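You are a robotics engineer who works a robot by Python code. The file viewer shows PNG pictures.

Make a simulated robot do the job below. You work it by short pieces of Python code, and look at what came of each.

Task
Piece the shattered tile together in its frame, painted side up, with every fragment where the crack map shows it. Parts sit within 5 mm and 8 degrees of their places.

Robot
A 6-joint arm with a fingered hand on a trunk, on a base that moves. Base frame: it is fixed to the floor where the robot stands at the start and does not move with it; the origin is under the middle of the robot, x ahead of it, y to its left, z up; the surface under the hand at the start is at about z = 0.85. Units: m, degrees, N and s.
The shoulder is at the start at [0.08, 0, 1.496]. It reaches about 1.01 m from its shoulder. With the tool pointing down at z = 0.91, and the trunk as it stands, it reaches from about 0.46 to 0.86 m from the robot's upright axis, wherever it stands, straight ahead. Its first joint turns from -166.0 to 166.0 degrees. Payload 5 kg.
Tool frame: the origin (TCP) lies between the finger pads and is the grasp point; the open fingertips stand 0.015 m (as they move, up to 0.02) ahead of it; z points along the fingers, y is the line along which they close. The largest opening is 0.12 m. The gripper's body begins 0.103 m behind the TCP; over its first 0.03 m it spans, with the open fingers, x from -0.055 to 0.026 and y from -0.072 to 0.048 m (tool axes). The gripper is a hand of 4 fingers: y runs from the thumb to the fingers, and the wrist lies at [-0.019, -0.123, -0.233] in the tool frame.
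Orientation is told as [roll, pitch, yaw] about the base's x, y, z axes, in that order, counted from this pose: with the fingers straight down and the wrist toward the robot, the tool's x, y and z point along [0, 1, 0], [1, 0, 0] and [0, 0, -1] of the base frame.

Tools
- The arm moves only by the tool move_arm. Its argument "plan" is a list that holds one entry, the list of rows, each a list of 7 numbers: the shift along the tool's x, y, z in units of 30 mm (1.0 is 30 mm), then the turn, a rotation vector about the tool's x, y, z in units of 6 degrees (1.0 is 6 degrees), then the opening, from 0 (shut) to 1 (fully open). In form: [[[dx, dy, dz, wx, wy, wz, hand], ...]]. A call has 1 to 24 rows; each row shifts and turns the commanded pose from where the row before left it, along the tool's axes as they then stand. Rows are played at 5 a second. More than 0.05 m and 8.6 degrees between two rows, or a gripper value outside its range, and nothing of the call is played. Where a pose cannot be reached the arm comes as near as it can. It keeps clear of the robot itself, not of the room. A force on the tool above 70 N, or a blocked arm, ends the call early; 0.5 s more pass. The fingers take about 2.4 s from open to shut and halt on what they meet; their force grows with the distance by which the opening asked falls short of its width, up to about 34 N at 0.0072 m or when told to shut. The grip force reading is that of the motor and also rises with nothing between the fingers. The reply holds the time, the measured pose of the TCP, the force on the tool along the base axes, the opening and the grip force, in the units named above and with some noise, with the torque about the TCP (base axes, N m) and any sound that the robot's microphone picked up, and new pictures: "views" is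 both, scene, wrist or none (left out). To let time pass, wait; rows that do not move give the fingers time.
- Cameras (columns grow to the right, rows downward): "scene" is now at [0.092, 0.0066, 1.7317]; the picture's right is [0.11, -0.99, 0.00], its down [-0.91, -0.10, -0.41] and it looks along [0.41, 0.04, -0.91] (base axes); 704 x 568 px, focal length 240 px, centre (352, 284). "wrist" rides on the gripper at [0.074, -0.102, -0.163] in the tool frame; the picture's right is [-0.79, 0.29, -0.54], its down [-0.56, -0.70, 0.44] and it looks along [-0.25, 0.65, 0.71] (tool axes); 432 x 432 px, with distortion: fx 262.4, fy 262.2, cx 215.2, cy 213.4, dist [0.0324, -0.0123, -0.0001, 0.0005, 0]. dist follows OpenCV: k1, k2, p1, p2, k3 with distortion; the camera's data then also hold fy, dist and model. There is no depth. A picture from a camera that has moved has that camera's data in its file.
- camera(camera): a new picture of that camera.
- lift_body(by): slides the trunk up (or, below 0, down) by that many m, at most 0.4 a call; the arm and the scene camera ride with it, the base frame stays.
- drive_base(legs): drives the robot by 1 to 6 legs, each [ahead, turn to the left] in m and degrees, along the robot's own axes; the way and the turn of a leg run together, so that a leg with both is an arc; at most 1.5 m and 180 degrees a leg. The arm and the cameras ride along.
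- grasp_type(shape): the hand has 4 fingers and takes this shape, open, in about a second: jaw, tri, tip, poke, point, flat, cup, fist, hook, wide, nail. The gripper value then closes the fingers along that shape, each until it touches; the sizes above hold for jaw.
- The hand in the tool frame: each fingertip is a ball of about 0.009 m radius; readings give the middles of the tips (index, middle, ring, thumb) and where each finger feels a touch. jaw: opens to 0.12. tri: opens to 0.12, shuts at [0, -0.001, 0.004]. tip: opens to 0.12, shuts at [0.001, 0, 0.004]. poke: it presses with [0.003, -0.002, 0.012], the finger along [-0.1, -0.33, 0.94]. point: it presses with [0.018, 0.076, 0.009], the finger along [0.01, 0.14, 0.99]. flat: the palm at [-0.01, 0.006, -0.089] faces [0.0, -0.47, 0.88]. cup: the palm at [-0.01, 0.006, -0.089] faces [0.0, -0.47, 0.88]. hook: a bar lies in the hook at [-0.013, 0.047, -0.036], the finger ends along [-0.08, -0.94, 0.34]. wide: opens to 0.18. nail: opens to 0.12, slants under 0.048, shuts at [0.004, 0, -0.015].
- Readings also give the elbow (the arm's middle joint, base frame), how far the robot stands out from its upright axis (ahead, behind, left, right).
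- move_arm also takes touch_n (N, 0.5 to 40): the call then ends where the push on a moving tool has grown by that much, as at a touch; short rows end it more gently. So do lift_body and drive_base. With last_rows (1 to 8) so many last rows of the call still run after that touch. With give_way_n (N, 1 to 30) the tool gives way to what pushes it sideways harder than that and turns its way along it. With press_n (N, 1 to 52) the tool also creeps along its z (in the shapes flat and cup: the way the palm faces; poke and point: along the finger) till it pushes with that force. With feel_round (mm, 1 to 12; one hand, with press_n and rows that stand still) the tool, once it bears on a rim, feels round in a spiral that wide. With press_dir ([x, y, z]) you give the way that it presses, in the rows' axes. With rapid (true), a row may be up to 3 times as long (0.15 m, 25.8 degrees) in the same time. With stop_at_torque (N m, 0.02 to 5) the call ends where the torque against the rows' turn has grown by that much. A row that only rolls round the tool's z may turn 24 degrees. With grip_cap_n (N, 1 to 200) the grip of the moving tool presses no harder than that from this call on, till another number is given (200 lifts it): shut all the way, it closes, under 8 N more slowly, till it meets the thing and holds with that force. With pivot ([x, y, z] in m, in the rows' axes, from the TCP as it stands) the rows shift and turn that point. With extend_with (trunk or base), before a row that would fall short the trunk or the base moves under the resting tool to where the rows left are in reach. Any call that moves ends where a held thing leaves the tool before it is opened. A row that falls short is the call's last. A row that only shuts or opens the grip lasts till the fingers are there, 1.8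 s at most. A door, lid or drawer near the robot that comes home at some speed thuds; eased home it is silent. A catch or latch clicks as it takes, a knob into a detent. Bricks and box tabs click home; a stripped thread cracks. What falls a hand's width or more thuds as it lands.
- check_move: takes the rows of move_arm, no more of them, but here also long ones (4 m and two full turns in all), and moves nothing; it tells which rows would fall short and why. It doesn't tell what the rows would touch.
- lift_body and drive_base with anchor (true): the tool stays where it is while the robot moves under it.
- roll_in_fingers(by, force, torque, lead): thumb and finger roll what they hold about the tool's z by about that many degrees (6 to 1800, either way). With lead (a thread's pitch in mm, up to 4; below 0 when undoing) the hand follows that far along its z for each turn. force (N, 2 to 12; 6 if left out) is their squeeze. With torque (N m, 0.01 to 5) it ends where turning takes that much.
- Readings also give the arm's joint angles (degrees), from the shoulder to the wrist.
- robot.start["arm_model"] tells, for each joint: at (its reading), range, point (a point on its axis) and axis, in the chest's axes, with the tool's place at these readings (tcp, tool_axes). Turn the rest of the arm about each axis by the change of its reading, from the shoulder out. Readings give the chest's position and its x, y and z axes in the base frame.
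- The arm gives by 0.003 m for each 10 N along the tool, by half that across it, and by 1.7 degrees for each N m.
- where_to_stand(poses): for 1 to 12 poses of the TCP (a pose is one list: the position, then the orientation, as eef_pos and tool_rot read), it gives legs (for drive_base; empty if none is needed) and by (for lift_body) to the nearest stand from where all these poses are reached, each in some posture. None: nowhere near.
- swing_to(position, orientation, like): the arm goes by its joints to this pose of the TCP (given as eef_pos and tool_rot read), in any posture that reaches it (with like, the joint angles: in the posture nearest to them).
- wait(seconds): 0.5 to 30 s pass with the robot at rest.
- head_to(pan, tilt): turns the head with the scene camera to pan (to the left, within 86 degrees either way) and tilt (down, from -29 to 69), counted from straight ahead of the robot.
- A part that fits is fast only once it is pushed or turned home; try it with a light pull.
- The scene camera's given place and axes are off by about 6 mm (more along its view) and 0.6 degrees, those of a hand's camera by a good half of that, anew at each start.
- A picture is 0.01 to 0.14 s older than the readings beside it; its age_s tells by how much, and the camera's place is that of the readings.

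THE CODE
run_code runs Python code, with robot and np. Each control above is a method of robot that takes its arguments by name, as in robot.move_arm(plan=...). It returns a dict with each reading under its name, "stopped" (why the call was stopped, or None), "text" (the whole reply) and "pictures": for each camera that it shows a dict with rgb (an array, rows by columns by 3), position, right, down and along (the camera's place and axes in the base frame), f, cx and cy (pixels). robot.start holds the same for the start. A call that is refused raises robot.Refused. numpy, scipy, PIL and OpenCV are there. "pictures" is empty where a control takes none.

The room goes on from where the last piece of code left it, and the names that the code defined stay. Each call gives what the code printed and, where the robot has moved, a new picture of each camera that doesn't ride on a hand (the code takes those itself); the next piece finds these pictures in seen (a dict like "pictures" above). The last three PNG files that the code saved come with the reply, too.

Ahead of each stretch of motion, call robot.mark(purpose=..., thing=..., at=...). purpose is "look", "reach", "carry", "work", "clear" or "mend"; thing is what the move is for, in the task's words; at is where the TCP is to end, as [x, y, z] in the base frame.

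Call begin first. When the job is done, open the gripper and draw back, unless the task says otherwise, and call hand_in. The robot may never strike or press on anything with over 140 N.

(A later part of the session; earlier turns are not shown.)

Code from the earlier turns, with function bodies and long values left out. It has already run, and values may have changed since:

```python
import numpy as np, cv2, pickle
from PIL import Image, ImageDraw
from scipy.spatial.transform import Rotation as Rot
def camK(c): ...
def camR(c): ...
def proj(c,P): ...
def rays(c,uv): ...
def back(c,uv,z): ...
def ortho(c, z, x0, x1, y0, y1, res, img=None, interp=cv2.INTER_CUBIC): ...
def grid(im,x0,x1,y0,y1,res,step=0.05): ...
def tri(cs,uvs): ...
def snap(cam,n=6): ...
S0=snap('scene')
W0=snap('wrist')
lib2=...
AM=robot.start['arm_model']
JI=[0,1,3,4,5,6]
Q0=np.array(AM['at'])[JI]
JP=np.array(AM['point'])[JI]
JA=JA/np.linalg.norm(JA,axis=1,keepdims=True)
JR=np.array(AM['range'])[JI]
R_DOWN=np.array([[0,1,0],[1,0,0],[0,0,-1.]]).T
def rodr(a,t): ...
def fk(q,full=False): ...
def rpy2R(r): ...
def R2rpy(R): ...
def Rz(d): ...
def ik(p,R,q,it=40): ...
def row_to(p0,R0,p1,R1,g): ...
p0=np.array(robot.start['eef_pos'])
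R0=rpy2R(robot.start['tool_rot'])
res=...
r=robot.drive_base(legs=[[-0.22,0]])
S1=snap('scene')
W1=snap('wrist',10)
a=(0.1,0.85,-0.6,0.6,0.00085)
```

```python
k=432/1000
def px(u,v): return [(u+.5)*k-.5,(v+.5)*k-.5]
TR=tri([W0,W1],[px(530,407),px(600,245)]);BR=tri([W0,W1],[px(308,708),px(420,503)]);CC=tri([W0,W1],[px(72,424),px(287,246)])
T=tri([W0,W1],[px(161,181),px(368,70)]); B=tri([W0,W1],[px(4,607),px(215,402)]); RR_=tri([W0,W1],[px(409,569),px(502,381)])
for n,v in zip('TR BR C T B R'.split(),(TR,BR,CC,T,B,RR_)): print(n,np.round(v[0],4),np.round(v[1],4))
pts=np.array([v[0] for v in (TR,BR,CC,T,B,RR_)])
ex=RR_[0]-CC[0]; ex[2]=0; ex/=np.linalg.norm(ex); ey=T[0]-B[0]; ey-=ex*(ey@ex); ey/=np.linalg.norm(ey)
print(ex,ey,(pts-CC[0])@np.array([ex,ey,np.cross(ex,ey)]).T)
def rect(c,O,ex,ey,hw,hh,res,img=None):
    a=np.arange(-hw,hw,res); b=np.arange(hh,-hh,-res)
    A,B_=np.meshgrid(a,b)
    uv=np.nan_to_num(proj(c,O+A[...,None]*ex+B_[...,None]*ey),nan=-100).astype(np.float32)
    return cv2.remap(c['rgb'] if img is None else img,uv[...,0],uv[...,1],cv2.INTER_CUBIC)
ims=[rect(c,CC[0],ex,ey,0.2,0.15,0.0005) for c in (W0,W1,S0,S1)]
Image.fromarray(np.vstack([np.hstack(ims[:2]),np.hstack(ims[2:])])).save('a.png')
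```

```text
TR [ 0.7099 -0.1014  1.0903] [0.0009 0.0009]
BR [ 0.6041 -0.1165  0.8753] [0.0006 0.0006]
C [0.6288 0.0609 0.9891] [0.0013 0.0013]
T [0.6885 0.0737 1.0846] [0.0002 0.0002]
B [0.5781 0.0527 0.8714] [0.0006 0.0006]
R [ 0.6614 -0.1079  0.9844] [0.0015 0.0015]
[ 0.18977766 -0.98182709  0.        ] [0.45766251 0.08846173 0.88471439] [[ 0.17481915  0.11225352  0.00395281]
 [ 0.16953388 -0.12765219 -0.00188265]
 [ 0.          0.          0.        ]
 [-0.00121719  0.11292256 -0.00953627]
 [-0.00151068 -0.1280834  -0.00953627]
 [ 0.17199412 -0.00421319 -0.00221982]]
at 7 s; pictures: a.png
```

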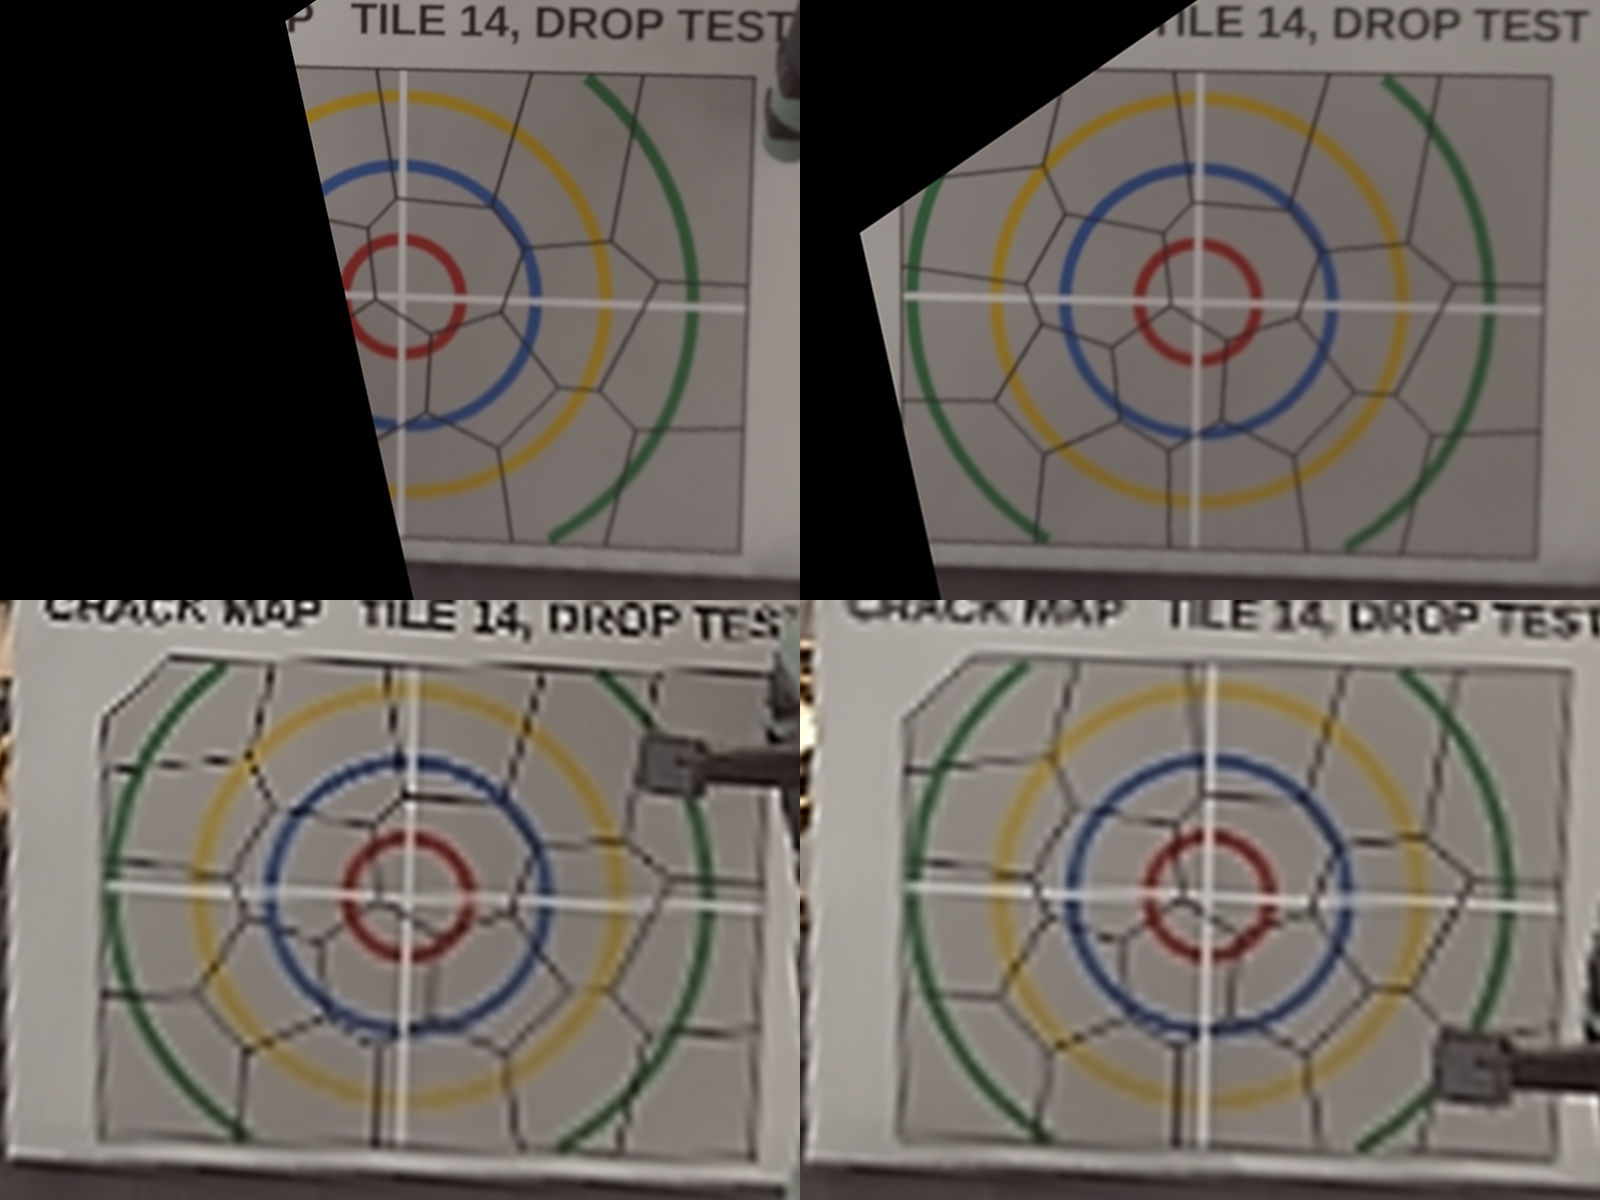

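```python
from scipy.optimize import least_squares
from scipy import ndimage as ndi
Vp=dict(a=(1045,166),b=(1066,214),c=(1164,232),d=(1194,202),e=(1291,209),f=(1323,252),g=(1409,243),h=(1453,285),i=(1396,395),j=(1355,393),k=(1298,318),l=(1227,341),m=(1171,305),n=(1113,347),o=(1043,324),p=(1026,283),q=(995,401),r=(1044,455),s=(1120,419),t=(1170,450),u=(1222,421),v=(1295,456),w=(1433,436),
T1=(1064,69),T2=(1173,72),T3=(1331,74),T4=(1440,76),R1=(1543,286),R2=(1539,432),B4=(1401,553),B3=(1308,550),B2=(1169,547),B1=(1037,542),L3=(901,401),L2=(902,267),L1=(904,178),TR=(1551,76),BR=(1536,556),BL=(899,538),C1=(968,67),C2=(905,128))
EDG=[e.split('-') for e in 'a-T1 a-L1 a-b b-c b-p c-d c-m d-T2 d-e e-T3 e-f f-g f-k g-T4 g-h h-R1 h-i i-j i-w j-k j-v k-l l-m l-u m-n n-o n-s o-p o-q p-L2 q-L3 q-r r-s r-B1 s-t t-u t-B2 u-v v-B3 w-R2 w-B4 C1-TR TR-BR BR-BL BL-C2 C1-C2'.split()]
CELLS={1:'C1 T1 a L1 C2',2:'T1 T2 d c b a',3:'T2 T3 e d',4:'T3 T4 g f e',5:'T4 TR R1 h g',6:'L1 a b p L2',7:'b c m n o p',8:'c d e f k l m',9:'f g h i j k',10:'h R1 R2 w i',11:'L2 p o q L3',12:'o n s r q',13:'n m l u t s',14:'l k j v u',15:'j i w B4 B3 v',16:'w R2 BR B4',17:'L3 q r B1 BL',18:'r s t B2 B1',19:'t u v B3 B2'}
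H=cv2.getPerspectiveTransform(np.float32([(906,66),(1551,76),(1536,556),(899,538)]),np.float32([(-120,90),(120,90),(120,-90),(-120,-90)]))
V={n:cv2.perspectiveTransform(np.float32([[p]]),H)[0,0].astype(float) for n,p in Vp.items()}
def rp2uv(c,p,off): 
    return proj(c,CC[0]+((p[0]-off[0])*0.0005-0.2)*ex+(0.15-(p[1]-off[1])*0.0005)*ey)
views=[W0,W1,S0,S1]
init=[({'TR':(756,76),'BR':(741,552),'d':(397,198),'u':(427,413),'g':(613,241),'T2':(377,69),'m':(375,298)},(0,0)),
({n:Vp[n] for n in 'TR BR a q u d g'.split()},(800,0)),
({'a':(250,758),'BL':(98,1138),'BR':(752,1160),'q':(195,992),'g':(625,843),'C2':(103,718),'T3':(543,672)},(0,600)),
({'a':(1053,762),'BL':(897,1140),'BR':(1552,1155),'q':(1000,997),'g':(1425,838),'TR':(1574,672),'C2':(903,718)},(800,600))]
poses=[]
for c,(d,off) in zip(views,init):
    o=np.array([np.r_[V[n],0] for n in d]); uv=np.array([rp2uv(c,p,off) for p in d.values()])
    ok,rv,tv=cv2.solvePnP(o,uv,camK(c),np.array(c.get('dist',np.zeros(5)),float),flags=cv2.SOLVEPNP_IPPE)
    poses.append(np.r_[rv.ravel(),tv.ravel()])
def mproj(c,ps,P):
    P=np.asarray(P,float); sh=P.shape[:-1]; P=P.reshape(-1,2)
    return cv2.projectPoints(np.c_[P,np.zeros(len(P))],ps[:3],ps[3:],camK(c),np.array(c.get('dist',np.zeros(5)),float))[0].reshape(sh+(2,))
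def mback(c,ps,uv):
    n=cv2.undistortPoints(np.asarray(uv,float).reshape(-1,1,2),camK(c),np.array(c.get('dist',np.zeros(5)),float)).reshape(-1,2)
    R=cv2.Rodrigues(ps[:3])[0]; Hh=np.c_[R[:,0],R[:,1],ps[3:]]
    q=np.c_[n,np.ones(len(n))]@np.linalg.inv(Hh).T
    return q[:,:2]/q[:,2:]
def samp(img,uv): 
    return np.stack([ndi.map_coordinates(img[...,k],[uv[...,1],uv[...,0]],order=3,mode='nearest') for k in range(3)],-1)
ring=np.array([-8.5,3.5,22.5,49.5,76,108.])
names=list(V); asp=90.
def unpack(x):
    Vv={n:x[2*i:2*i+2].copy() for i,n in enumerate(names)}; o=2*len(names)
    h=x[o]; rg=x[o+1:o+7]; ps=x[o+7:].reshape(-1,6)
    for n in names:
        if n[0]=='T' or n=='C1': Vv[n][1]=h
        if n[0]=='B': Vv[n][1]=-h
        if n[0]=='L' or n in('BL','C2'): Vv[n][0]=-120
        if n[0]=='R' or n in('BR','TR'): Vv[n][0]=120
    return Vv,h,rg,ps
x=np.r_[np.concatenate([V[n] for n in names]),90,ring,np.concatenate(poses)]
def occl(vi,P):
    if vi==2: return (P[0]>70 and 40<P[1]<72) or (P[0]>100 and P[1]>20)
    if vi==3: return (P[0]>65 and -80<P[1]<-40)
    return False
for it in range(4):
    Vv,h,rg,ps=unpack(x); obs=[]; robs=[]
    w=4.5 if it<2 else 3
    for vi,c in enumerate(views):
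        img=c['f32']; Hh,Ww=img.shape[:2]
        L=[];LN=[];LE=[]
        for ei,(a_,b_) in enumerate(EDG):
            A,B_=Vv[a_],Vv[b_]; l=np.linalg.norm(B_-A); t=(B_-A)/l; nn=np.array([-t[1],t[0]])
            for s in np.arange(3.5,l-3,2.):
                P=A+s*t; rr=np.linalg.norm(P-rg[:2])
                if np.min(np.abs(rr-rg[2:]))<5.5 or np.min(np.abs(P-rg[:2]))<5 or occl(vi,P): continue
                L.append(P);LN.append(nn);LE.append(ei)
        L=np.array(L);LN=np.array(LN); ts=np.arange(-w,w+.01,0.25)
        uv=mproj(c,ps[vi],L[:,None]+ts[None,:,None]*LN[:,None])
        ok=(uv[...,0].min(1)>2)&(uv[...,1].min(1)>2)&(uv[...,0].max(1)<Ww-3)&(uv[...,1].max(1)<Hh-3)
        g=samp(img,uv).mean(-1)
        for i in np.where(ok)[0]:
            base=np.linspace(g[i,:3].mean(),g[i,-3:].mean(),len(ts)); dk=base-g[i]
            if dk.max()<6: continue
            ww=np.clip(dk-0.4*dk.max(),0,None); t0=(ww*ts).sum()/ww.sum()
            obs.append((vi,LE[i],*mproj(c,ps[vi],L[i]+t0*LN[i])))
        for ri in range(4):
            th=np.arange(0,2*np.pi,3/rg[2+ri]); D=np.c_[np.cos(th),np.sin(th)]; L=rg[:2]+rg[2+ri]*D; ts=np.arange(-7,7.01,.25)
            uv=mproj(c,ps[vi],L[:,None]+ts[None,:,None]*D[:,None]); g=samp(img,uv)
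            ok=(uv[...,0].min(1)>2)&(uv[...,1].min(1)>2)&(uv[...,0].max(1)<Ww-3)&(uv[...,1].max(1)<Hh-3)&(np.abs(L[:,0])<116)&(np.abs(L[:,1])<83)&(np.abs(L-rg[:2]).min(1)>5)
            for i in np.where(ok)[0]:
                if occl(vi,L[i]): continue
                q=g[i]/g[i].sum(1,keepdims=True); dk=np.linalg.norm(q-(q[:3].mean(0)+q[-3:].mean(0))/2,axis=1)
                if dk.max()<0.04: continue
                ww=np.clip(dk-0.3*dk.max(),0,None); t0=(ww*ts).sum()/ww.sum()
                robs.append((vi,ri,*mproj(c,ps[vi],L[i]+t0*D[i])))
    obs=np.array(obs); robs=np.array(robs); wt=[1,1,.35,.35]; x0=x.copy()
    def res(x):
        Vv,h,rg,ps=unpack(x); out=[]
        A=np.array([Vv[e[0]] for e in EDG]);B_=np.array([Vv[e[1]] for e in EDG]); t=B_-A; t/=np.linalg.norm(t,axis=1,keepdims=True); N=np.c_[-t[:,1],t[:,0]]
        for vi,c in enumerate(views):
            o=obs[obs[:,0]==vi]; P=mback(c,ps[vi],o[:,2:]); e=o[:,1].astype(int)
            out.append(wt[vi]*((P-A[e])*N[e]).sum(1))
            o=robs[robs[:,0]==vi]; P=mback(c,ps[vi],o[:,2:])
            out.append(wt[vi]*(np.linalg.norm(P-rg[:2],axis=1)-rg[2:][o[:,1].astype(int)]))
        out.append(0.02*(x-x0)[:2*len(names)])
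        return np.concatenate(out)
    sol=least_squares(res,x,loss='soft_l1',f_scale=0.3,x_scale='jac',max_nfev=30); x=sol.x
    print(it,len(obs),len(robs),np.median(np.abs(sol.fun)))
V,hh,ring,mposes=unpack(x); print(hh,ring); print({n:np.round(v,1).tolist() for n,v in V.items()})
outs=[]
for vi in (1,3):
    X,Y=np.meshgrid(np.arange(-130,130,1/3),np.arange(100,-100,-1/3))
    uv=mproj(views[vi],mposes[vi],np.stack([X,Y],-1)).astype(np.float32)
    im=cv2.remap(views[vi]['rgb'],uv[...,0],uv[...,1],cv2.INTER_CUBIC)
    for n,v in V.items(): cv2.circle(im,(int(round((v[0]+130)*3)),int(round((100-v[1])*3))),2,(0,255,255),-1)
    for ci,s in CELLS.items():
        v=np.mean([V[n] for n in s.split()],0); cv2.putText(im,str(ci),(int((v[0]+127)*3),int((102-v[1])*3)),0,0.7,(255,255,255),2)
    outs.append(im)
Image.fromarray(np.hstack(outs)).save('a.png')
```

```text
0 2167 1334 0.05920563185588676
1 2161 1338 0.05830864226704619
2 2158 1338 0.052092106038292396
3 2161 1339 0.05162238638390804
90.24442679985673 [ -8.14851233   4.01792586  22.04052622  50.19155819  76.2801115
 108.39200353]
{'a': [-66.9, 54.1], 'b': [-58.4, 36.3], 'c': [-21.4, 29.8], 'd': [-10.6, 41.7], 'e': [25.1, 39.2], 'f': [37.6, 24.2], 'g': [69.6, 27.7], 'h': [87.2, 13.3], 'i': [66.3, -29.4], 'j': [51.2, -28.9], 'k': [29.0, -0.6], 'l': [2.7, -10.3], 'm': [-18.4, 3.5], 'n': [-40.3, -14.0], 'o': [-67.1, -5.5], 'p': [-73.2, 9.3], 'q': [-84.9, -35.5], 'r': [-66.0, -55.8], 's': [-37.3, -42.0], 't': [-18.4, -52.8], 'u': [1.2, -40.5], 'v': [28.7, -53.6], 'w': [80.3, -44.2], 'T1': [-58.4, 90.2], 'T2': [-18.3, 90.2], 'T3': [39.3, 90.2], 'T4': [80.0, 90.2], 'R1': [120.0, 12.8], 'R2': [120.0, -41.9], 'B4': [69.7, -90.2], 'B3': [34.5, -90.2], 'B2': [-18.1, -90.2], 'B1': [-69.2, -90.2], 'L3': [-120.0, -36.1], 'L2':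 [-120.0, 15.3], 'L1': [-120.0, 47.4], 'TR': [120.0, 90.2], 'BR': [120.0, -90.2], 'BL': [-120.0, -90.2], 'C1': [-96.2, 90.2], 'C2': [-120.0, 66.5]}
at 7 s; pictures: a.png
```

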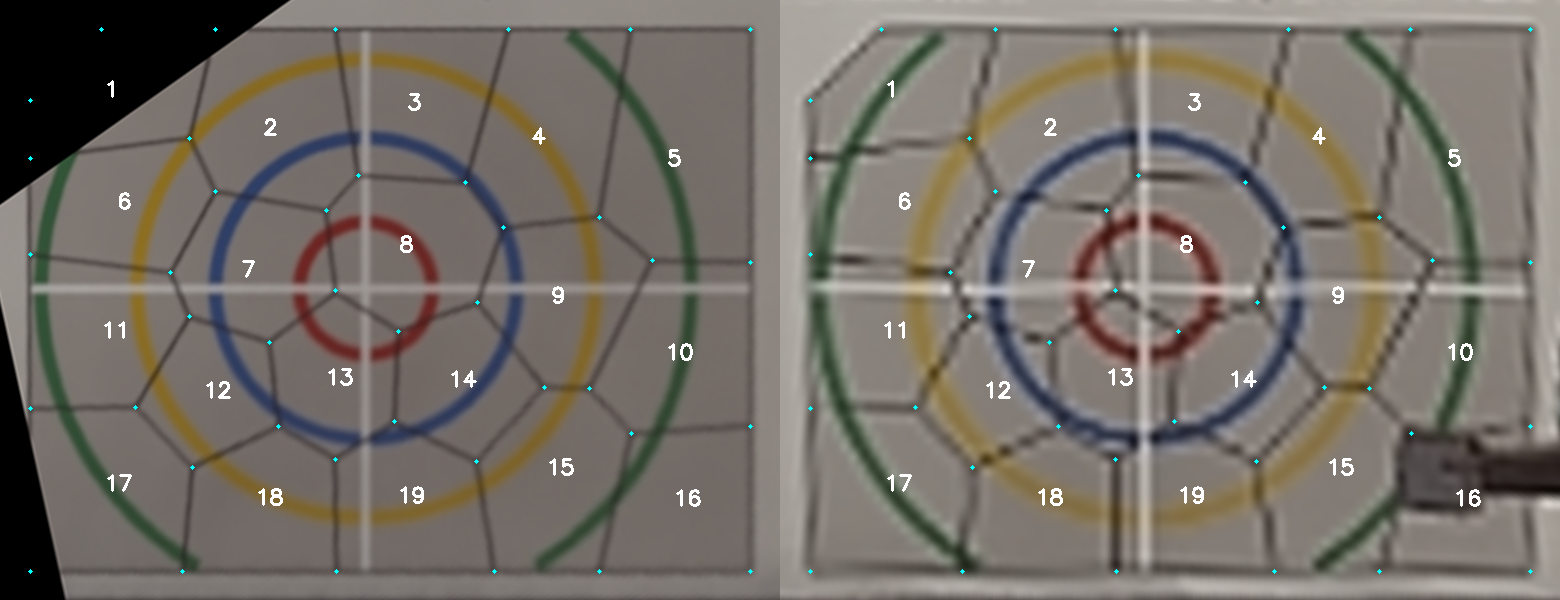

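```python
V['C1']=np.array([-96.,90.]);V['C2']=np.array([-120.,66.24])
for n in V: V[n]=V[n]*np.array([1,90/hh]) if n not in('C1',) else V[n]
RC=np.array([-8.15,4.0]); RRAD=[22,50,76,108.2]
def area_c(P):
    x,y=P.T; x1,y1=np.roll(x,-1),np.roll(y,-1); cr=x*y1-x1*y; A=cr.sum()/2
    return A,np.array([((x+x1)*cr).sum(),((y+y1)*cr).sum()])/(6*A)
POLY={};CEN={}
for ci,s in CELLS.items():
    P=np.array([V[n] for n in s.split()]); A,c=area_c(P)
    if A<0: P=P[::-1]
    POLY[ci]=P; CEN[ci]=c; print(ci,np.round(c,1),round(abs(A)))
def halfp(P):
    t=np.roll(P,-1,0)-P; t/=np.linalg.norm(t,axis=1,keepdims=True); N=np.c_[t[:,1],-t[:,0]]
    return N,(N*P).sum(1)
def inset(P,g):
    N,d=halfp(P); d=d-g
    return np.array([np.linalg.solve(np.array([N[i-1],N[i]]),[d[i-1],d[i]]) for i in range(len(P))])
COL=dict(base=(165,152,138),red=(165,50,40),blue=(60,85,145),yel=(195,150,55),grn=(60,110,60),wh=(225,210,200),bg=(85,75,75))
def sig(x,s): return 1/(1+np.exp(np.clip(-x/(0.59*s),-30,30)))
def layers(ci,Q,s,g=1.0):
    # Q: points in cell coords (mm, tile frame). returns coverage layers
    N,d=halfp(POLY[ci]); ins=np.prod(sig(d-g-Q@N.T,s),-1)
    r=np.linalg.norm(Q-RC,axis=-1)
    band=lambda t,w: sig(t+w,s)-sig(t-w,s)
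    L=[band(r-R_,2.2) for R_ in RRAD]
    wh=1-(1-band(Q[...,0]-RC[0],1.3))*(1-band(Q[...,1]-RC[1],1.3))
    lab=sig(6-np.linalg.norm(Q-CEN[ci],axis=-1),s)
    return ins,L,wh,lab
def render(ci,Q,s,g=1.0):
    ins,L,wh,lab=layers(ci,Q,s,g)
    im=np.zeros(Q.shape[:-1]+(3,))+COL['base']
    for l,cn in zip(L+[wh,lab*0.8],['red','blue','yel','grn','wh','wh']): im=im*(1-l[...,None])+l[...,None]*np.array(COL[cn])
    return im*ins[...,None]+(1-ins[...,None])*np.array(COL['bg'])
# convention: world xy = pos + Rz(th) * (Q-CEN)/1000
def toW(ci,pose,Q,z):
    c,s=np.cos(np.radians(pose[2])),np.sin(np.radians(pose[2])); q=(np.asarray(Q)-CEN[ci])/1000
    return np.stack([pose[0]+c*q[...,0]-s*q[...,1],pose[1]+s*q[...,0]+c*q[...,1],np.zeros(q.shape[:-1])+z],-1)
locs=[((0.63,0.325),S0),((0.585,0.41),S0),((0.542,0.317),S0),((0.44,0.357),S0),((0.43,0.222),S1),((0.373,0.284),S1),((0.345,0.422),S0),((0.32,0.17),S1),((0.266,0.262),S1),
((0.568,-0.183),W1),((0.555,-0.292),S0),((0.685,-0.325),S0),((0.737,-0.416),S0),((0.58,-0.425),S0),((0.467,-0.216),W1),((0.452,-0.362),S1),((0.438,-0.455),S1),((0.363,-0.371),S1),((0.335,-0.258),S1)]
def samp1(img,uv):
    uv=np.nan_to_num(uv,nan=-100).astype(np.float32); sh=uv.shape[:-1]; uv=uv.reshape(-1,sh[-1],2)
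    return cv2.remap(img,uv[...,0],uv[...,1],cv2.INTER_LINEAR).reshape(sh+(-1,))
gq=np.stack(np.meshgrid(np.arange(-36,37,2.),np.arange(-36,37,2.)),-1)
TM={ci:render(ci,gq+CEN[ci],1.5) for ci in POLY}
def feat(im):
    g=im.mean(-1,keepdims=True); return np.concatenate([g,2.5*(im-g)],-1)
cand=[]
for (x_,y_),c in locs:
    o=ortho(c,0.875,x_-0.07,x_+0.07,y_-0.07,y_+0.07,0.002,c['f32'])[:70,:70]
    f=feat(o).astype(np.float32); best=[]
    for ci in POLY:
        bb=(-1,)
        for th in range(0,360,5):
            cs,sn=np.cos(np.radians(th)),np.sin(np.radians(th))
            ii,jj=np.meshgrid(np.arange(-22,23),np.arange(-22,23),indexing='ij'); dx=-2.*ii; dy=-2.*jj
            key=(ci,th)
            if key not in TM: TM[key]=feat(render(ci,np.stack([cs*dx+sn*dy,-sn*dx+cs*dy],-1)+CEN[ci],1.5)).astype(np.float32)
            m=cv2.matchTemplate(f[8:-7,8:-7],TM[key],cv2.TM_CCOEFF_NORMED); k_=np.unravel_index(m.argmax(),m.shape)
            if m.max()>bb[0]: bb=(float(m.max()),ci,x_+0.07-(k_[0]+30)*0.002,y_+0.07-(k_[1]+30)*0.002,th)
        best.append(bb)
    best.sort(reverse=True); cand.append(best); print((x_,y_),[(b[1],round(b[0],2),b[4]) for b in best[:4]])
```

```text
1 [-89.2  69.1] 1956
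2 [-38.2  60.8] 2737
3 [ 9.2 67.1] 2323
4 [53.1 58. ] 2742
5 [97.6 51.1] 3428
6 [-90.5  32. ] 2164
7 [-45.1  11.6] 1969
8 [ 6.8 17.6] 2284
9 [57.3  1.6] 2222
10 [ 97.3 -16.6] 2477
11 [-97.3 -10.5] 2203
12 [-59.5 -30.5] 1551
13 [-18.3 -25. ] 1742
14 [ 23.4 -26.9] 1710
15 [ 54.4 -60.8] 2413
16 [ 97.6 -67.4] 2113
17 [-94.9 -63.9] 2691
18 [-42.3 -69.2] 2052
19 [  6.3 -68.7] 2137
(0.63, 0.325) [(10, 0.63, 165), (16, 0.58, 20), (17, 0.58, 155), (1, 0.54, 255)]
(0.585, 0.41) [(13, 0.86, 95), (16, 0.73, 200), (7, 0.72, 180), (11, 0.72, 155)]
(0.542, 0.317) [(11, 0.87, 70), (16, 0.79, 245), (6, 0.76, 100), (10, 0.75, 245)]
(0.44, 0.357) [(14, 0.83, 240), (16, 0.72, 110), (7, 0.72, 25), (19, 0.69, 10)]
(0.43, 0.222) [(15, 0.88, 110), (18, 0.77, 175), (16, 0.75, 290), (11, 0.75, 240)]
(0.373, 0.284) [(16, 0.91, 280), (10, 0.82, 280), (17, 0.8, 100), (8, 0.76, 350)]
(0.345, 0.422) [(7, 0.84, 175), (13, 0.72, 90), (14, 0.69, 35), (16, 0.68, 150)]
(0.32, 0.17) [(12, 0.8, 285), (3, 0.72, 60), (9, 0.71, 135), (13, 0.7, 70)]
(0.266, 0.262) [(5, 0.84, 165), (17, 0.64, 325), (10, 0.63, 165), (16, 0.58, 165)]
(0.568, -0.183) [(3, 0.86, 105), (2, 0.8, 65), (9, 0.77, 185), (18, 0.73, 110)]
(0.555, -0.292) [(4, 0.85, 40), (19, 0.75, 155), (18, 0.71, 195), (6, 0.7, 285)]
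(0.685, -0.325) [(9, 0.81, 90), (2, 0.74, 325), (3, 0.73, 5), (18, 0.71, 20)]
(0.737, -0.416) [(8, 0.86, 240), (16, 0.74, 150), (18, 0.73, 45), (17, 0.7, 140)]
(0.58, -0.425) [(2, 0.88, 330), (9, 0.77, 95), (3, 0.77, 10), (19, 0.72, 165)]
(0.467, -0.216) [(18, 0.77, 15), (19, 0.74, 340), (9, 0.67, 80), (8, 0.67, 210)]
(0.452, -0.362) [(6, 0.85, 20), (4, 0.79, 135), (18, 0.74, 295), (11, 0.74, 0)]
(0.438, -0.455) [(17, 0.88, 355), (10, 0.75, 225), (16, 0.71, 175), (5, 0.67, 190)]
(0.363, -0.371) [(1, 0.87, 10), (10, 0.76, 165), (16, 0.75, 350), (17, 0.7, 115)]
(0.335, -0.258) [(19, 0.8, 155), (18, 0.68, 5), (16, 0.67, 70), (8, 0.67, 25)]
at 7 s; pictures: none, as the robot has not moved
```

```python
lib3=r'''
from scipy.special import erf
def Phi(x): return 0.5*(1+erf(x/1.41421356))
def poseR(p): return rodr([1,0,0],np.radians(p[4]))@rodr([0,1,0],np.radians(p[5]))@Rz(p[3])
def pw(ci,p,Q,dz=0):
    q=(np.asarray(Q,float)-CEN[ci])/1000
    return np.concatenate([q,np.zeros(q.shape[:-1]+(1,))+dz],-1)@poseR(p).T+p[:3]
def hit(ci,p,C,D):
    R=poseR(p); c=(C-p[:3])@R; d=D@R
    return (c[:2]-d[:,:2]*(c[2]/d[:,2:]))*1000+CEN[ci]
class PV:
    # one view of one fragment's painted face
    def __init__(s,ci,c,p,g,sp,margin=2.5,mask=None,wt=1.):
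        s.ci=ci;s.c=c;s.sp=sp;s.wt=wt; img=c['f32']; Hh,Ww=img.shape[:2]
        uv=proj(c,pw(ci,p,inset(POLY[ci],g))); s.n=0
        if not np.isfinite(uv).all(): return
        m=np.zeros((Hh,Ww),np.uint8); cv2.fillPoly(m,[np.round(uv*16).astype(np.int32)],1,shift=4); s.area=abs(area_c(uv)[0])
        if m.sum()==0: return
        m=cv2.distanceTransform(1-m,cv2.DIST_L2,5)<=margin
        if mask is None: mask=c.get('mask')
        if mask is not None: m&=~mask
        m[:1]=0;m[-1:]=0;m[:,:1]=0;m[:,-1:]=0
        vv,uu=np.nonzero(m)
        if len(uu)<40: return
        s.frac=len(uu)/s.area
        if len(uu)>5000: k=np.random.RandomState(0).choice(len(uu),5000,replace=False); uu=uu[k]; vv=vv[k]
        s.n=len(uu); s.uv=np.c_[uu,vv].astype(float); s.I=img[vv,uu].astype(float)
        s.D=rays(c,s.uv); C=c['position']; s.C=C; Q=hit(ci,p,C,s.D)
        s.Ju=hit(ci,p,C,rays(c,s.uv+[1,0]))-Q; s.Jv=hit(ci,p,C,rays(c,s.uv+[0,1]))-Q
        s.N,s.d=halfp(POLY[ci]); s.w=np.ones(s.n)
        s.se=np.hypot(s.Ju@s.N.T,s.Jv@s.N.T); rn=(Q-RC)/np.linalg.norm(Q-RC,axis=1,keepdims=True)
        s.sr=np.hypot((s.Ju*rn).sum(1),(s.Jv*rn).sum(1)); s.sx=np.hypot(s.Ju,s.Jv)
        s.w0=1.*(np.linalg.norm(Q-CEN[ci],axis=1)>6.5+1.5*sp*s.sr); s.w=s.w0.copy()
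        e=(Q@s.N.T-s.d).argmax(1); s.E=np.eye(len(s.d))[e]
        s.T=s.E*(((Q-POLY[ci][e])*np.c_[-s.N[e,1],s.N[e,0]]).sum(1)/40-.5)[:,None]
        s.Qn=(Q-CEN[ci])/30
    def basis(s,p,g,sp=None):
        sp=s.sp if sp is None else sp
        Q=hit(s.ci,p,s.C,s.D); ins=np.prod(Phi((s.d-g-Q@s.N.T)/(sp*s.se)),1)
        r=np.linalg.norm(Q-RC,axis=1); band=lambda t,w,z: Phi((t+w)/z)-Phi((t-w)/z)
        wh=1-(1-band(Q[:,0]-RC[0],WW,sp*s.sx[:,0]))*(1-band(Q[:,1]-RC[1],WW,sp*s.sx[:,1]))
        L=np.stack([band(r-R_,RW,sp*s.sr)*(1-wh) for R_ in RRAD]+[wh],1)*ins[:,None]
        return np.c_[ins,L,ins[:,None]*s.Qn,(1-ins),(1-ins)[:,None]*s.E,(1-ins)[:,None]*s.T]
    def res(s,p,g,sp=None,raw=False):
        B=s.basis(p,g,sp); Bw=B*s.w[:,None]; lam=np.full(B.shape[1],0.3); lam[0]=1e-6; lam[8]=1e-6; lam[1:6]=0.02; lam[6:8]=20
        co=np.linalg.solve(Bw.T@Bw+np.diag(lam),Bw.T@(s.I*s.w[:,None])); r=s.I-B@co; s.co=co
        if raw: return r
        return (r*s.w[:,None]).ravel()*s.wt
    def reweight(s,p,g,k=14):
        e=np.linalg.norm(s.res(p,g,raw=True),axis=1); s.e=e; s.w=s.w0/np.sqrt(1+(e/k)**2)**1.0
def gn(f,x,steps,it=6):
    x=np.array(x,float); steps=np.array(steps,float); idx=np.nonzero(steps)[0]; r=f(x)
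    for k in range(it):
        J=np.stack([(f(x+np.eye(len(x))[i]*steps[i])-r) for i in idx],1); Hs=J.T@J
        d=-np.linalg.solve(Hs+1e-6*np.eye(len(idx)),J.T@r); a=1.
        for t in range(5):
            x2=x.copy(); x2[idx]+=a*d*steps[idx]; r2=f(x2)
            if r2@r2<r@r: break
            a/=2
        else: break
        x,r=x2,r2
        if np.abs(a*d).max()<0.2: break
    return x,r
def fitp(ci,cams,p,free='xyt',g=None,sps=(1.6,1.0,1.0),margin=2.5):
    x=np.r_[p,GAP if g is None else g]
    st=np.array([('x' in free)*5e-5,('y' in free)*5e-5,('z' in free)*5e-5,('t' in free)*.05,('r' in free)*.1,('r' in free)*.1,('g' in free)*.05])
    for k,m in enumerate(sps):
        vs=[PV(ci,c,x[:6],x[6],m*(SPW if 'dist' in c else SPS),margin*m*(1.3 if 'dist' in c else .8)) for c in cams]; vs=[v for v in vs if v.n]
        if not vs: return None,None
        for j in range(2):
            for v in vs: v.reweight(x[:6],x[6],25 if k==0 else 12)
            x,r=gn(lambda x:np.concatenate([v.res(x[:6],x[6]) for v in vs]),x,st,4)
    for v in vs: v.reweight(x[:6],x[6])
    return x,vs
def overlay(c,items,S=3,box=None):
    im=cv2.resize(c['rgb'],None,fx=S,fy=S,interpolation=cv2.INTER_CUBIC)
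    for P,col in items:
        uv=proj(c,P)
        if np.isfinite(uv).all(): cv2.polylines(im,[np.round(((uv+.5)*S-.5)*16).astype(np.int32)],True,col,1,cv2.LINE_AA,4)
    if box is not None: im=im[box[1]*S:box[3]*S,box[0]*S:box[2]*S]
    return im
'''
open('lib3.py','w').write(lib3); exec(lib3)
RW=2.2;WW=1.3;GAP=1.0;SPW=1.0;SPS=0.55
PO={b[0][1]:np.array([b[0][2],b[0][3],0.875,b[0][4],0,0.]) for b in cand}
src={b[0][1]:l[1] for b,l in zip(cand,locs)}
for ci in sorted(PO):
    x,vs=fitp(ci,[src[ci]],PO[ci],'xyt',sps=(2,1.3,1)); PO[ci]=x[:6]
    s=''
    for nm,c in zip('S0 S1 W0 W1'.split(),(S0,S1,W0,W1)):
        try:
            y,vs=fitp(ci,[c],PO[ci],'xytg',sps=(3,2,1.3,1))
            if y is not None: s+=' | %s %.4f %.4f %.1f g%.1f e%.0f'%(nm,y[0],y[1],y[3],y[6],np.median(vs[0].e))
        except Exception as e: pass
    print(ci,s)
it=[(pw(ci,PO[ci],inset(POLY[ci],1)),(0,255,255)) for ci in PO]
Image.fromarray(overlay(S1,it,6,(240,190,510,310))).save('a.png')
Image.fromarray(overlay(W1,it,4,(0,180,340,432))).save('b.png')
```

```text
1  | S0 0.3631 -0.3915 17.1 g-2.7 e1 | S1 0.3651 -0.3708 12.7 g-0.1 e12 | W1 0.3658 -0.3600 11.5 g0.3 e4
2  | S0 0.5771 -0.4233 332.3 g0.4 e14 | S1 0.5803 -0.4232 332.5 g0.3 e13 | W0 0.5764 -0.4151 331.6 g0.1 e5 | W1 0.6001 -0.4153 298.5 g-10.9 e1
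3  | S0 0.5636 -0.1734 127.7 g7.7 e8 | S1 0.5679 -0.1828 117.4 g1.5 e14 | W0 0.5637 -0.1848 104.5 g0.6 e15 | W1 0.5669 -0.1829 103.9 g0.2 e5
4  | S0 0.5570 -0.2885 39.3 g-0.1 e13 | S1 0.5718 -0.2969 39.3 g-3.4 e23 | W0 0.5558 -0.2816 40.3 g0.2 e6 | W1 0.5802 -0.3059 94.6 g-33.3 e1
5  | S0 0.2683 0.2525 163.5 g-9.3 e1 | S1 0.2639 0.2589 161.8 g-0.2 e16
6  | S0 0.4567 -0.3642 26.7 g5.5 e6 | S1 0.4505 -0.3626 22.3 g-0.0 e12 | W1 0.4498 -0.3527 23.6 g1.0 e6
7  | S0 0.3418 0.4244 177.2 g-0.1 e17 | S1 0.3455 0.4232 177.5 g0.1 e14
8  | S0 0.7357 -0.4150 238.6 g0.7 e17 | S1 0.7504 -0.4118 218.5 g-1.9 e18 | W0 0.7209 -0.4253 182.2 g12.2 e5 | W1 0.7466 -0.4201 225.0 g-34.6 e1
9  | S0 0.6831 -0.3244 88.6 g0.2 e16 | S1 0.6699 -0.3326 105.0 g-15.8 e6 | W0 0.6853 -0.3215 43.1 g-16.6 e3 | W1 0.6788 -0.3296 101.9 g-36.8 e1
10  | S0 0.6303 0.3270 165.2 g0.1 e14 | S1 0.6335 0.3258 166.2 g0.3 e15
11  | S0 0.5448 0.3211 70.4 g0.2 e20 | S1 0.5482 0.3204 70.1 g0.4 e21
12  | S0 0.3353 0.1793 324.7 g6.9 e1 | S1 0.3197 0.1699 284.8 g0.5 e14
13  | S0 0.5853 0.4121 99.1 g0.9 e16 | S1 0.5883 0.4108 94.8 g1.3 e14
14  | S0 0.4410 0.3607 241.6 g0.5 e13 | S1 0.4451 0.3593 240.4 g0.7 e14
15  | S0 0.4328 0.2251 77.3 g6.2 e14 | S1 0.4314 0.2240 109.4 g-0.2 e14
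16  | S0 0.3646 0.2770 259.7 g-5.6 e2 | S1 0.3712 0.2840 280.0 g-0.2 e9
17  | S0 0.4343 -0.4579 355.9 g0.5 e13 | S1 0.4370 -0.4571 356.7 g0.2 e11 | W1 0.4369 -0.4456 356.5 g-0.1 e3
18  | S0 0.4644 -0.2209 -11.5 g-10.0 e1 | S1 0.4739 -0.2157 0.7 g-9.5 e9 | W0 0.4573 -0.2241 12.7 g-7.2 e3 | W1 0.4670 -0.2195 13.3 g-0.5 e10
19  | S0 0.3474 -0.2528 108.5 g-2.1 e1 | S1 0.3374 -0.2563 156.7 g0.5 e19 | W1 0.3372 -0.2469 154.5 g0.3 e5
at 7 s; pictures: a.png, b.png
```

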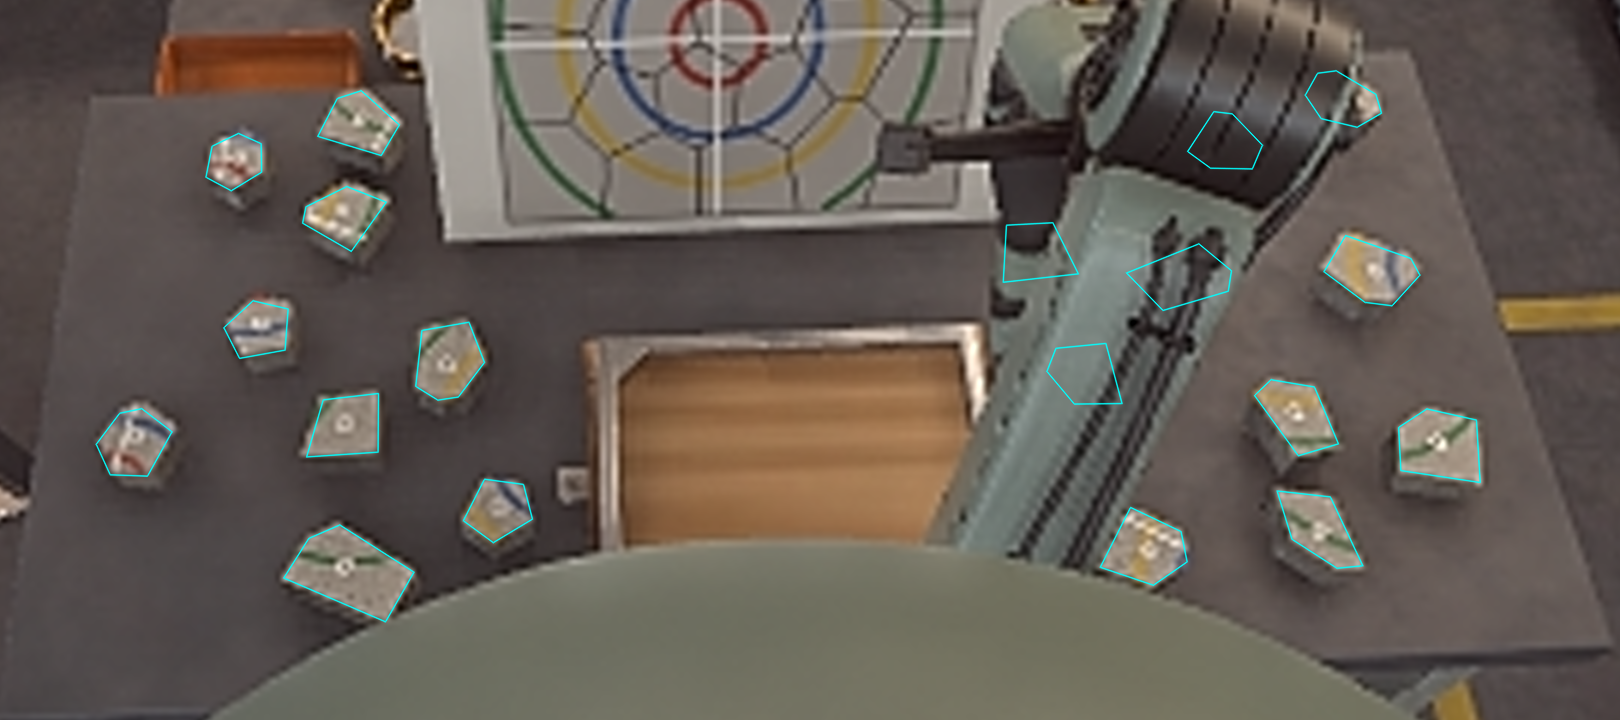

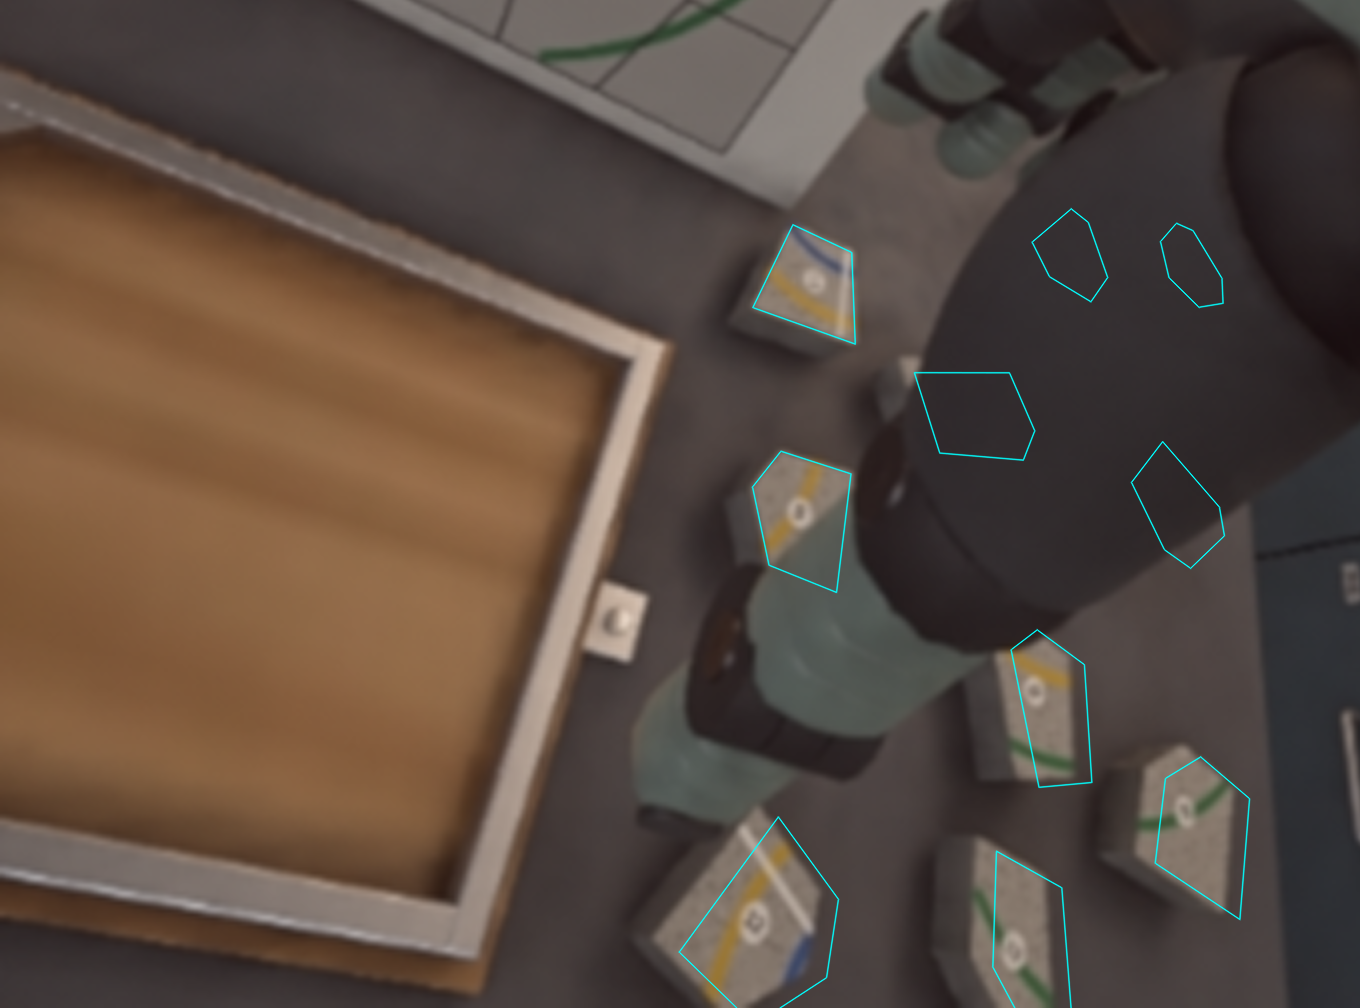

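```python
def thick(c,top,bot,zt=0.88):
    P=back(c,top,zt)[0]; zs=np.arange(0,0.06,0.0002); uv=proj(c,P-zs[:,None]*[0,0,1]); d=np.linalg.norm(uv-bot,axis=1)
    return zs[d.argmin()],d.min()
f=lambda u,v:np.array([120+(u+.5)/8-.5,320+(v+.5)/8-.5])
print(thick(W0,f(1152,648),f(1075,648)),thick(W0,f(620,718),f(557,712)),thick(W0,f(130,408),f(88,412)))
f=lambda u,v:np.array([(u+.5)/4-.5,180+(v+.5)/4-.5])
print(thick(W1,f(753,308),f(728,322)),thick(W1,f(655,935),f(632,937)))
for ci,c in [(2,W0),(4,W0),(3,W1),(17,W1),(19,W1),(1,W1)]:
    x,vs=fitp(ci,[c],PO[ci],'xyt',sps=(3,2,1.3,1))
    y,vs=fitp(ci,[c],x[:6],'xytzg',sps=(1,1)); print(ci,np.round(y,4),np.median(vs[0].e),[round(float((vs[0].res(y[:6],y[6],sp)**2).mean()),2) for sp in (.6,.7,.8,.9,1,1.1)])
def crop(c,b,S,gain=1.3): return np.clip(cv2.resize(c['f32'][b[1]:b[3],b[0]:b[2]],None,fx=S,fy=S,interpolation=cv2.INTER_CUBIC)*gain,0,255).astype(np.uint8)
Image.fromarray(crop(W1,(0,185,180,432),5)).save('a.png')
Image.fromarray(crop(W0,(0,350,130,432),10)).save('b.png')
```

```text
(np.float64(0.0236), np.float64(0.9573149509623389)) (np.float64(0.0228), np.float64(0.6328441651855388)) (np.float64(0.0218), np.float64(0.18644431412189322))
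(np.float64(0.023), np.float64(0.7219372005547887)) (np.float64(0.0178), np.float64(1.7552106798999456))
2 [  0.5752  -0.4104   0.88   331.578    0.       0.       0.4636] 4.779414617279273 [13.54, 10.93, 9.49, 9.08, 9.57, 10.85]
4 [ 0.5542 -0.2769  0.8832 40.5234  0.      0.      0.8955] 5.724672473420655 [17.04, 15.35, 14.44, 14.24, 14.7, 15.75]
3 [  0.5674  -0.1832   0.8743 103.8955   0.       0.       0.1994] 5.155891024045319 [13.43, 10.57, 9.15, 8.95, 9.75, 11.37]
17 [  0.4618  -0.518    0.8041 356.498    0.       0.      -4.7365] 3.2605423154335016 [9.67, 7.33, 6.04, 5.67, 6.14, 7.34]
19 [  0.3368  -0.2449   0.8788 154.4889   0.       0.       0.504 ] 4.641267835544513 [12.43, 10.19, 9.01, 8.78, 9.4, 10.76]
1 [ 0.3692 -0.3754  0.8557 11.1819  0.      0.     -0.7167] 3.7333381348008867 [9.63, 7.71, 6.81, 6.8, 7.58, 9.04]
at 7 s; pictures: a.png, b.png
```

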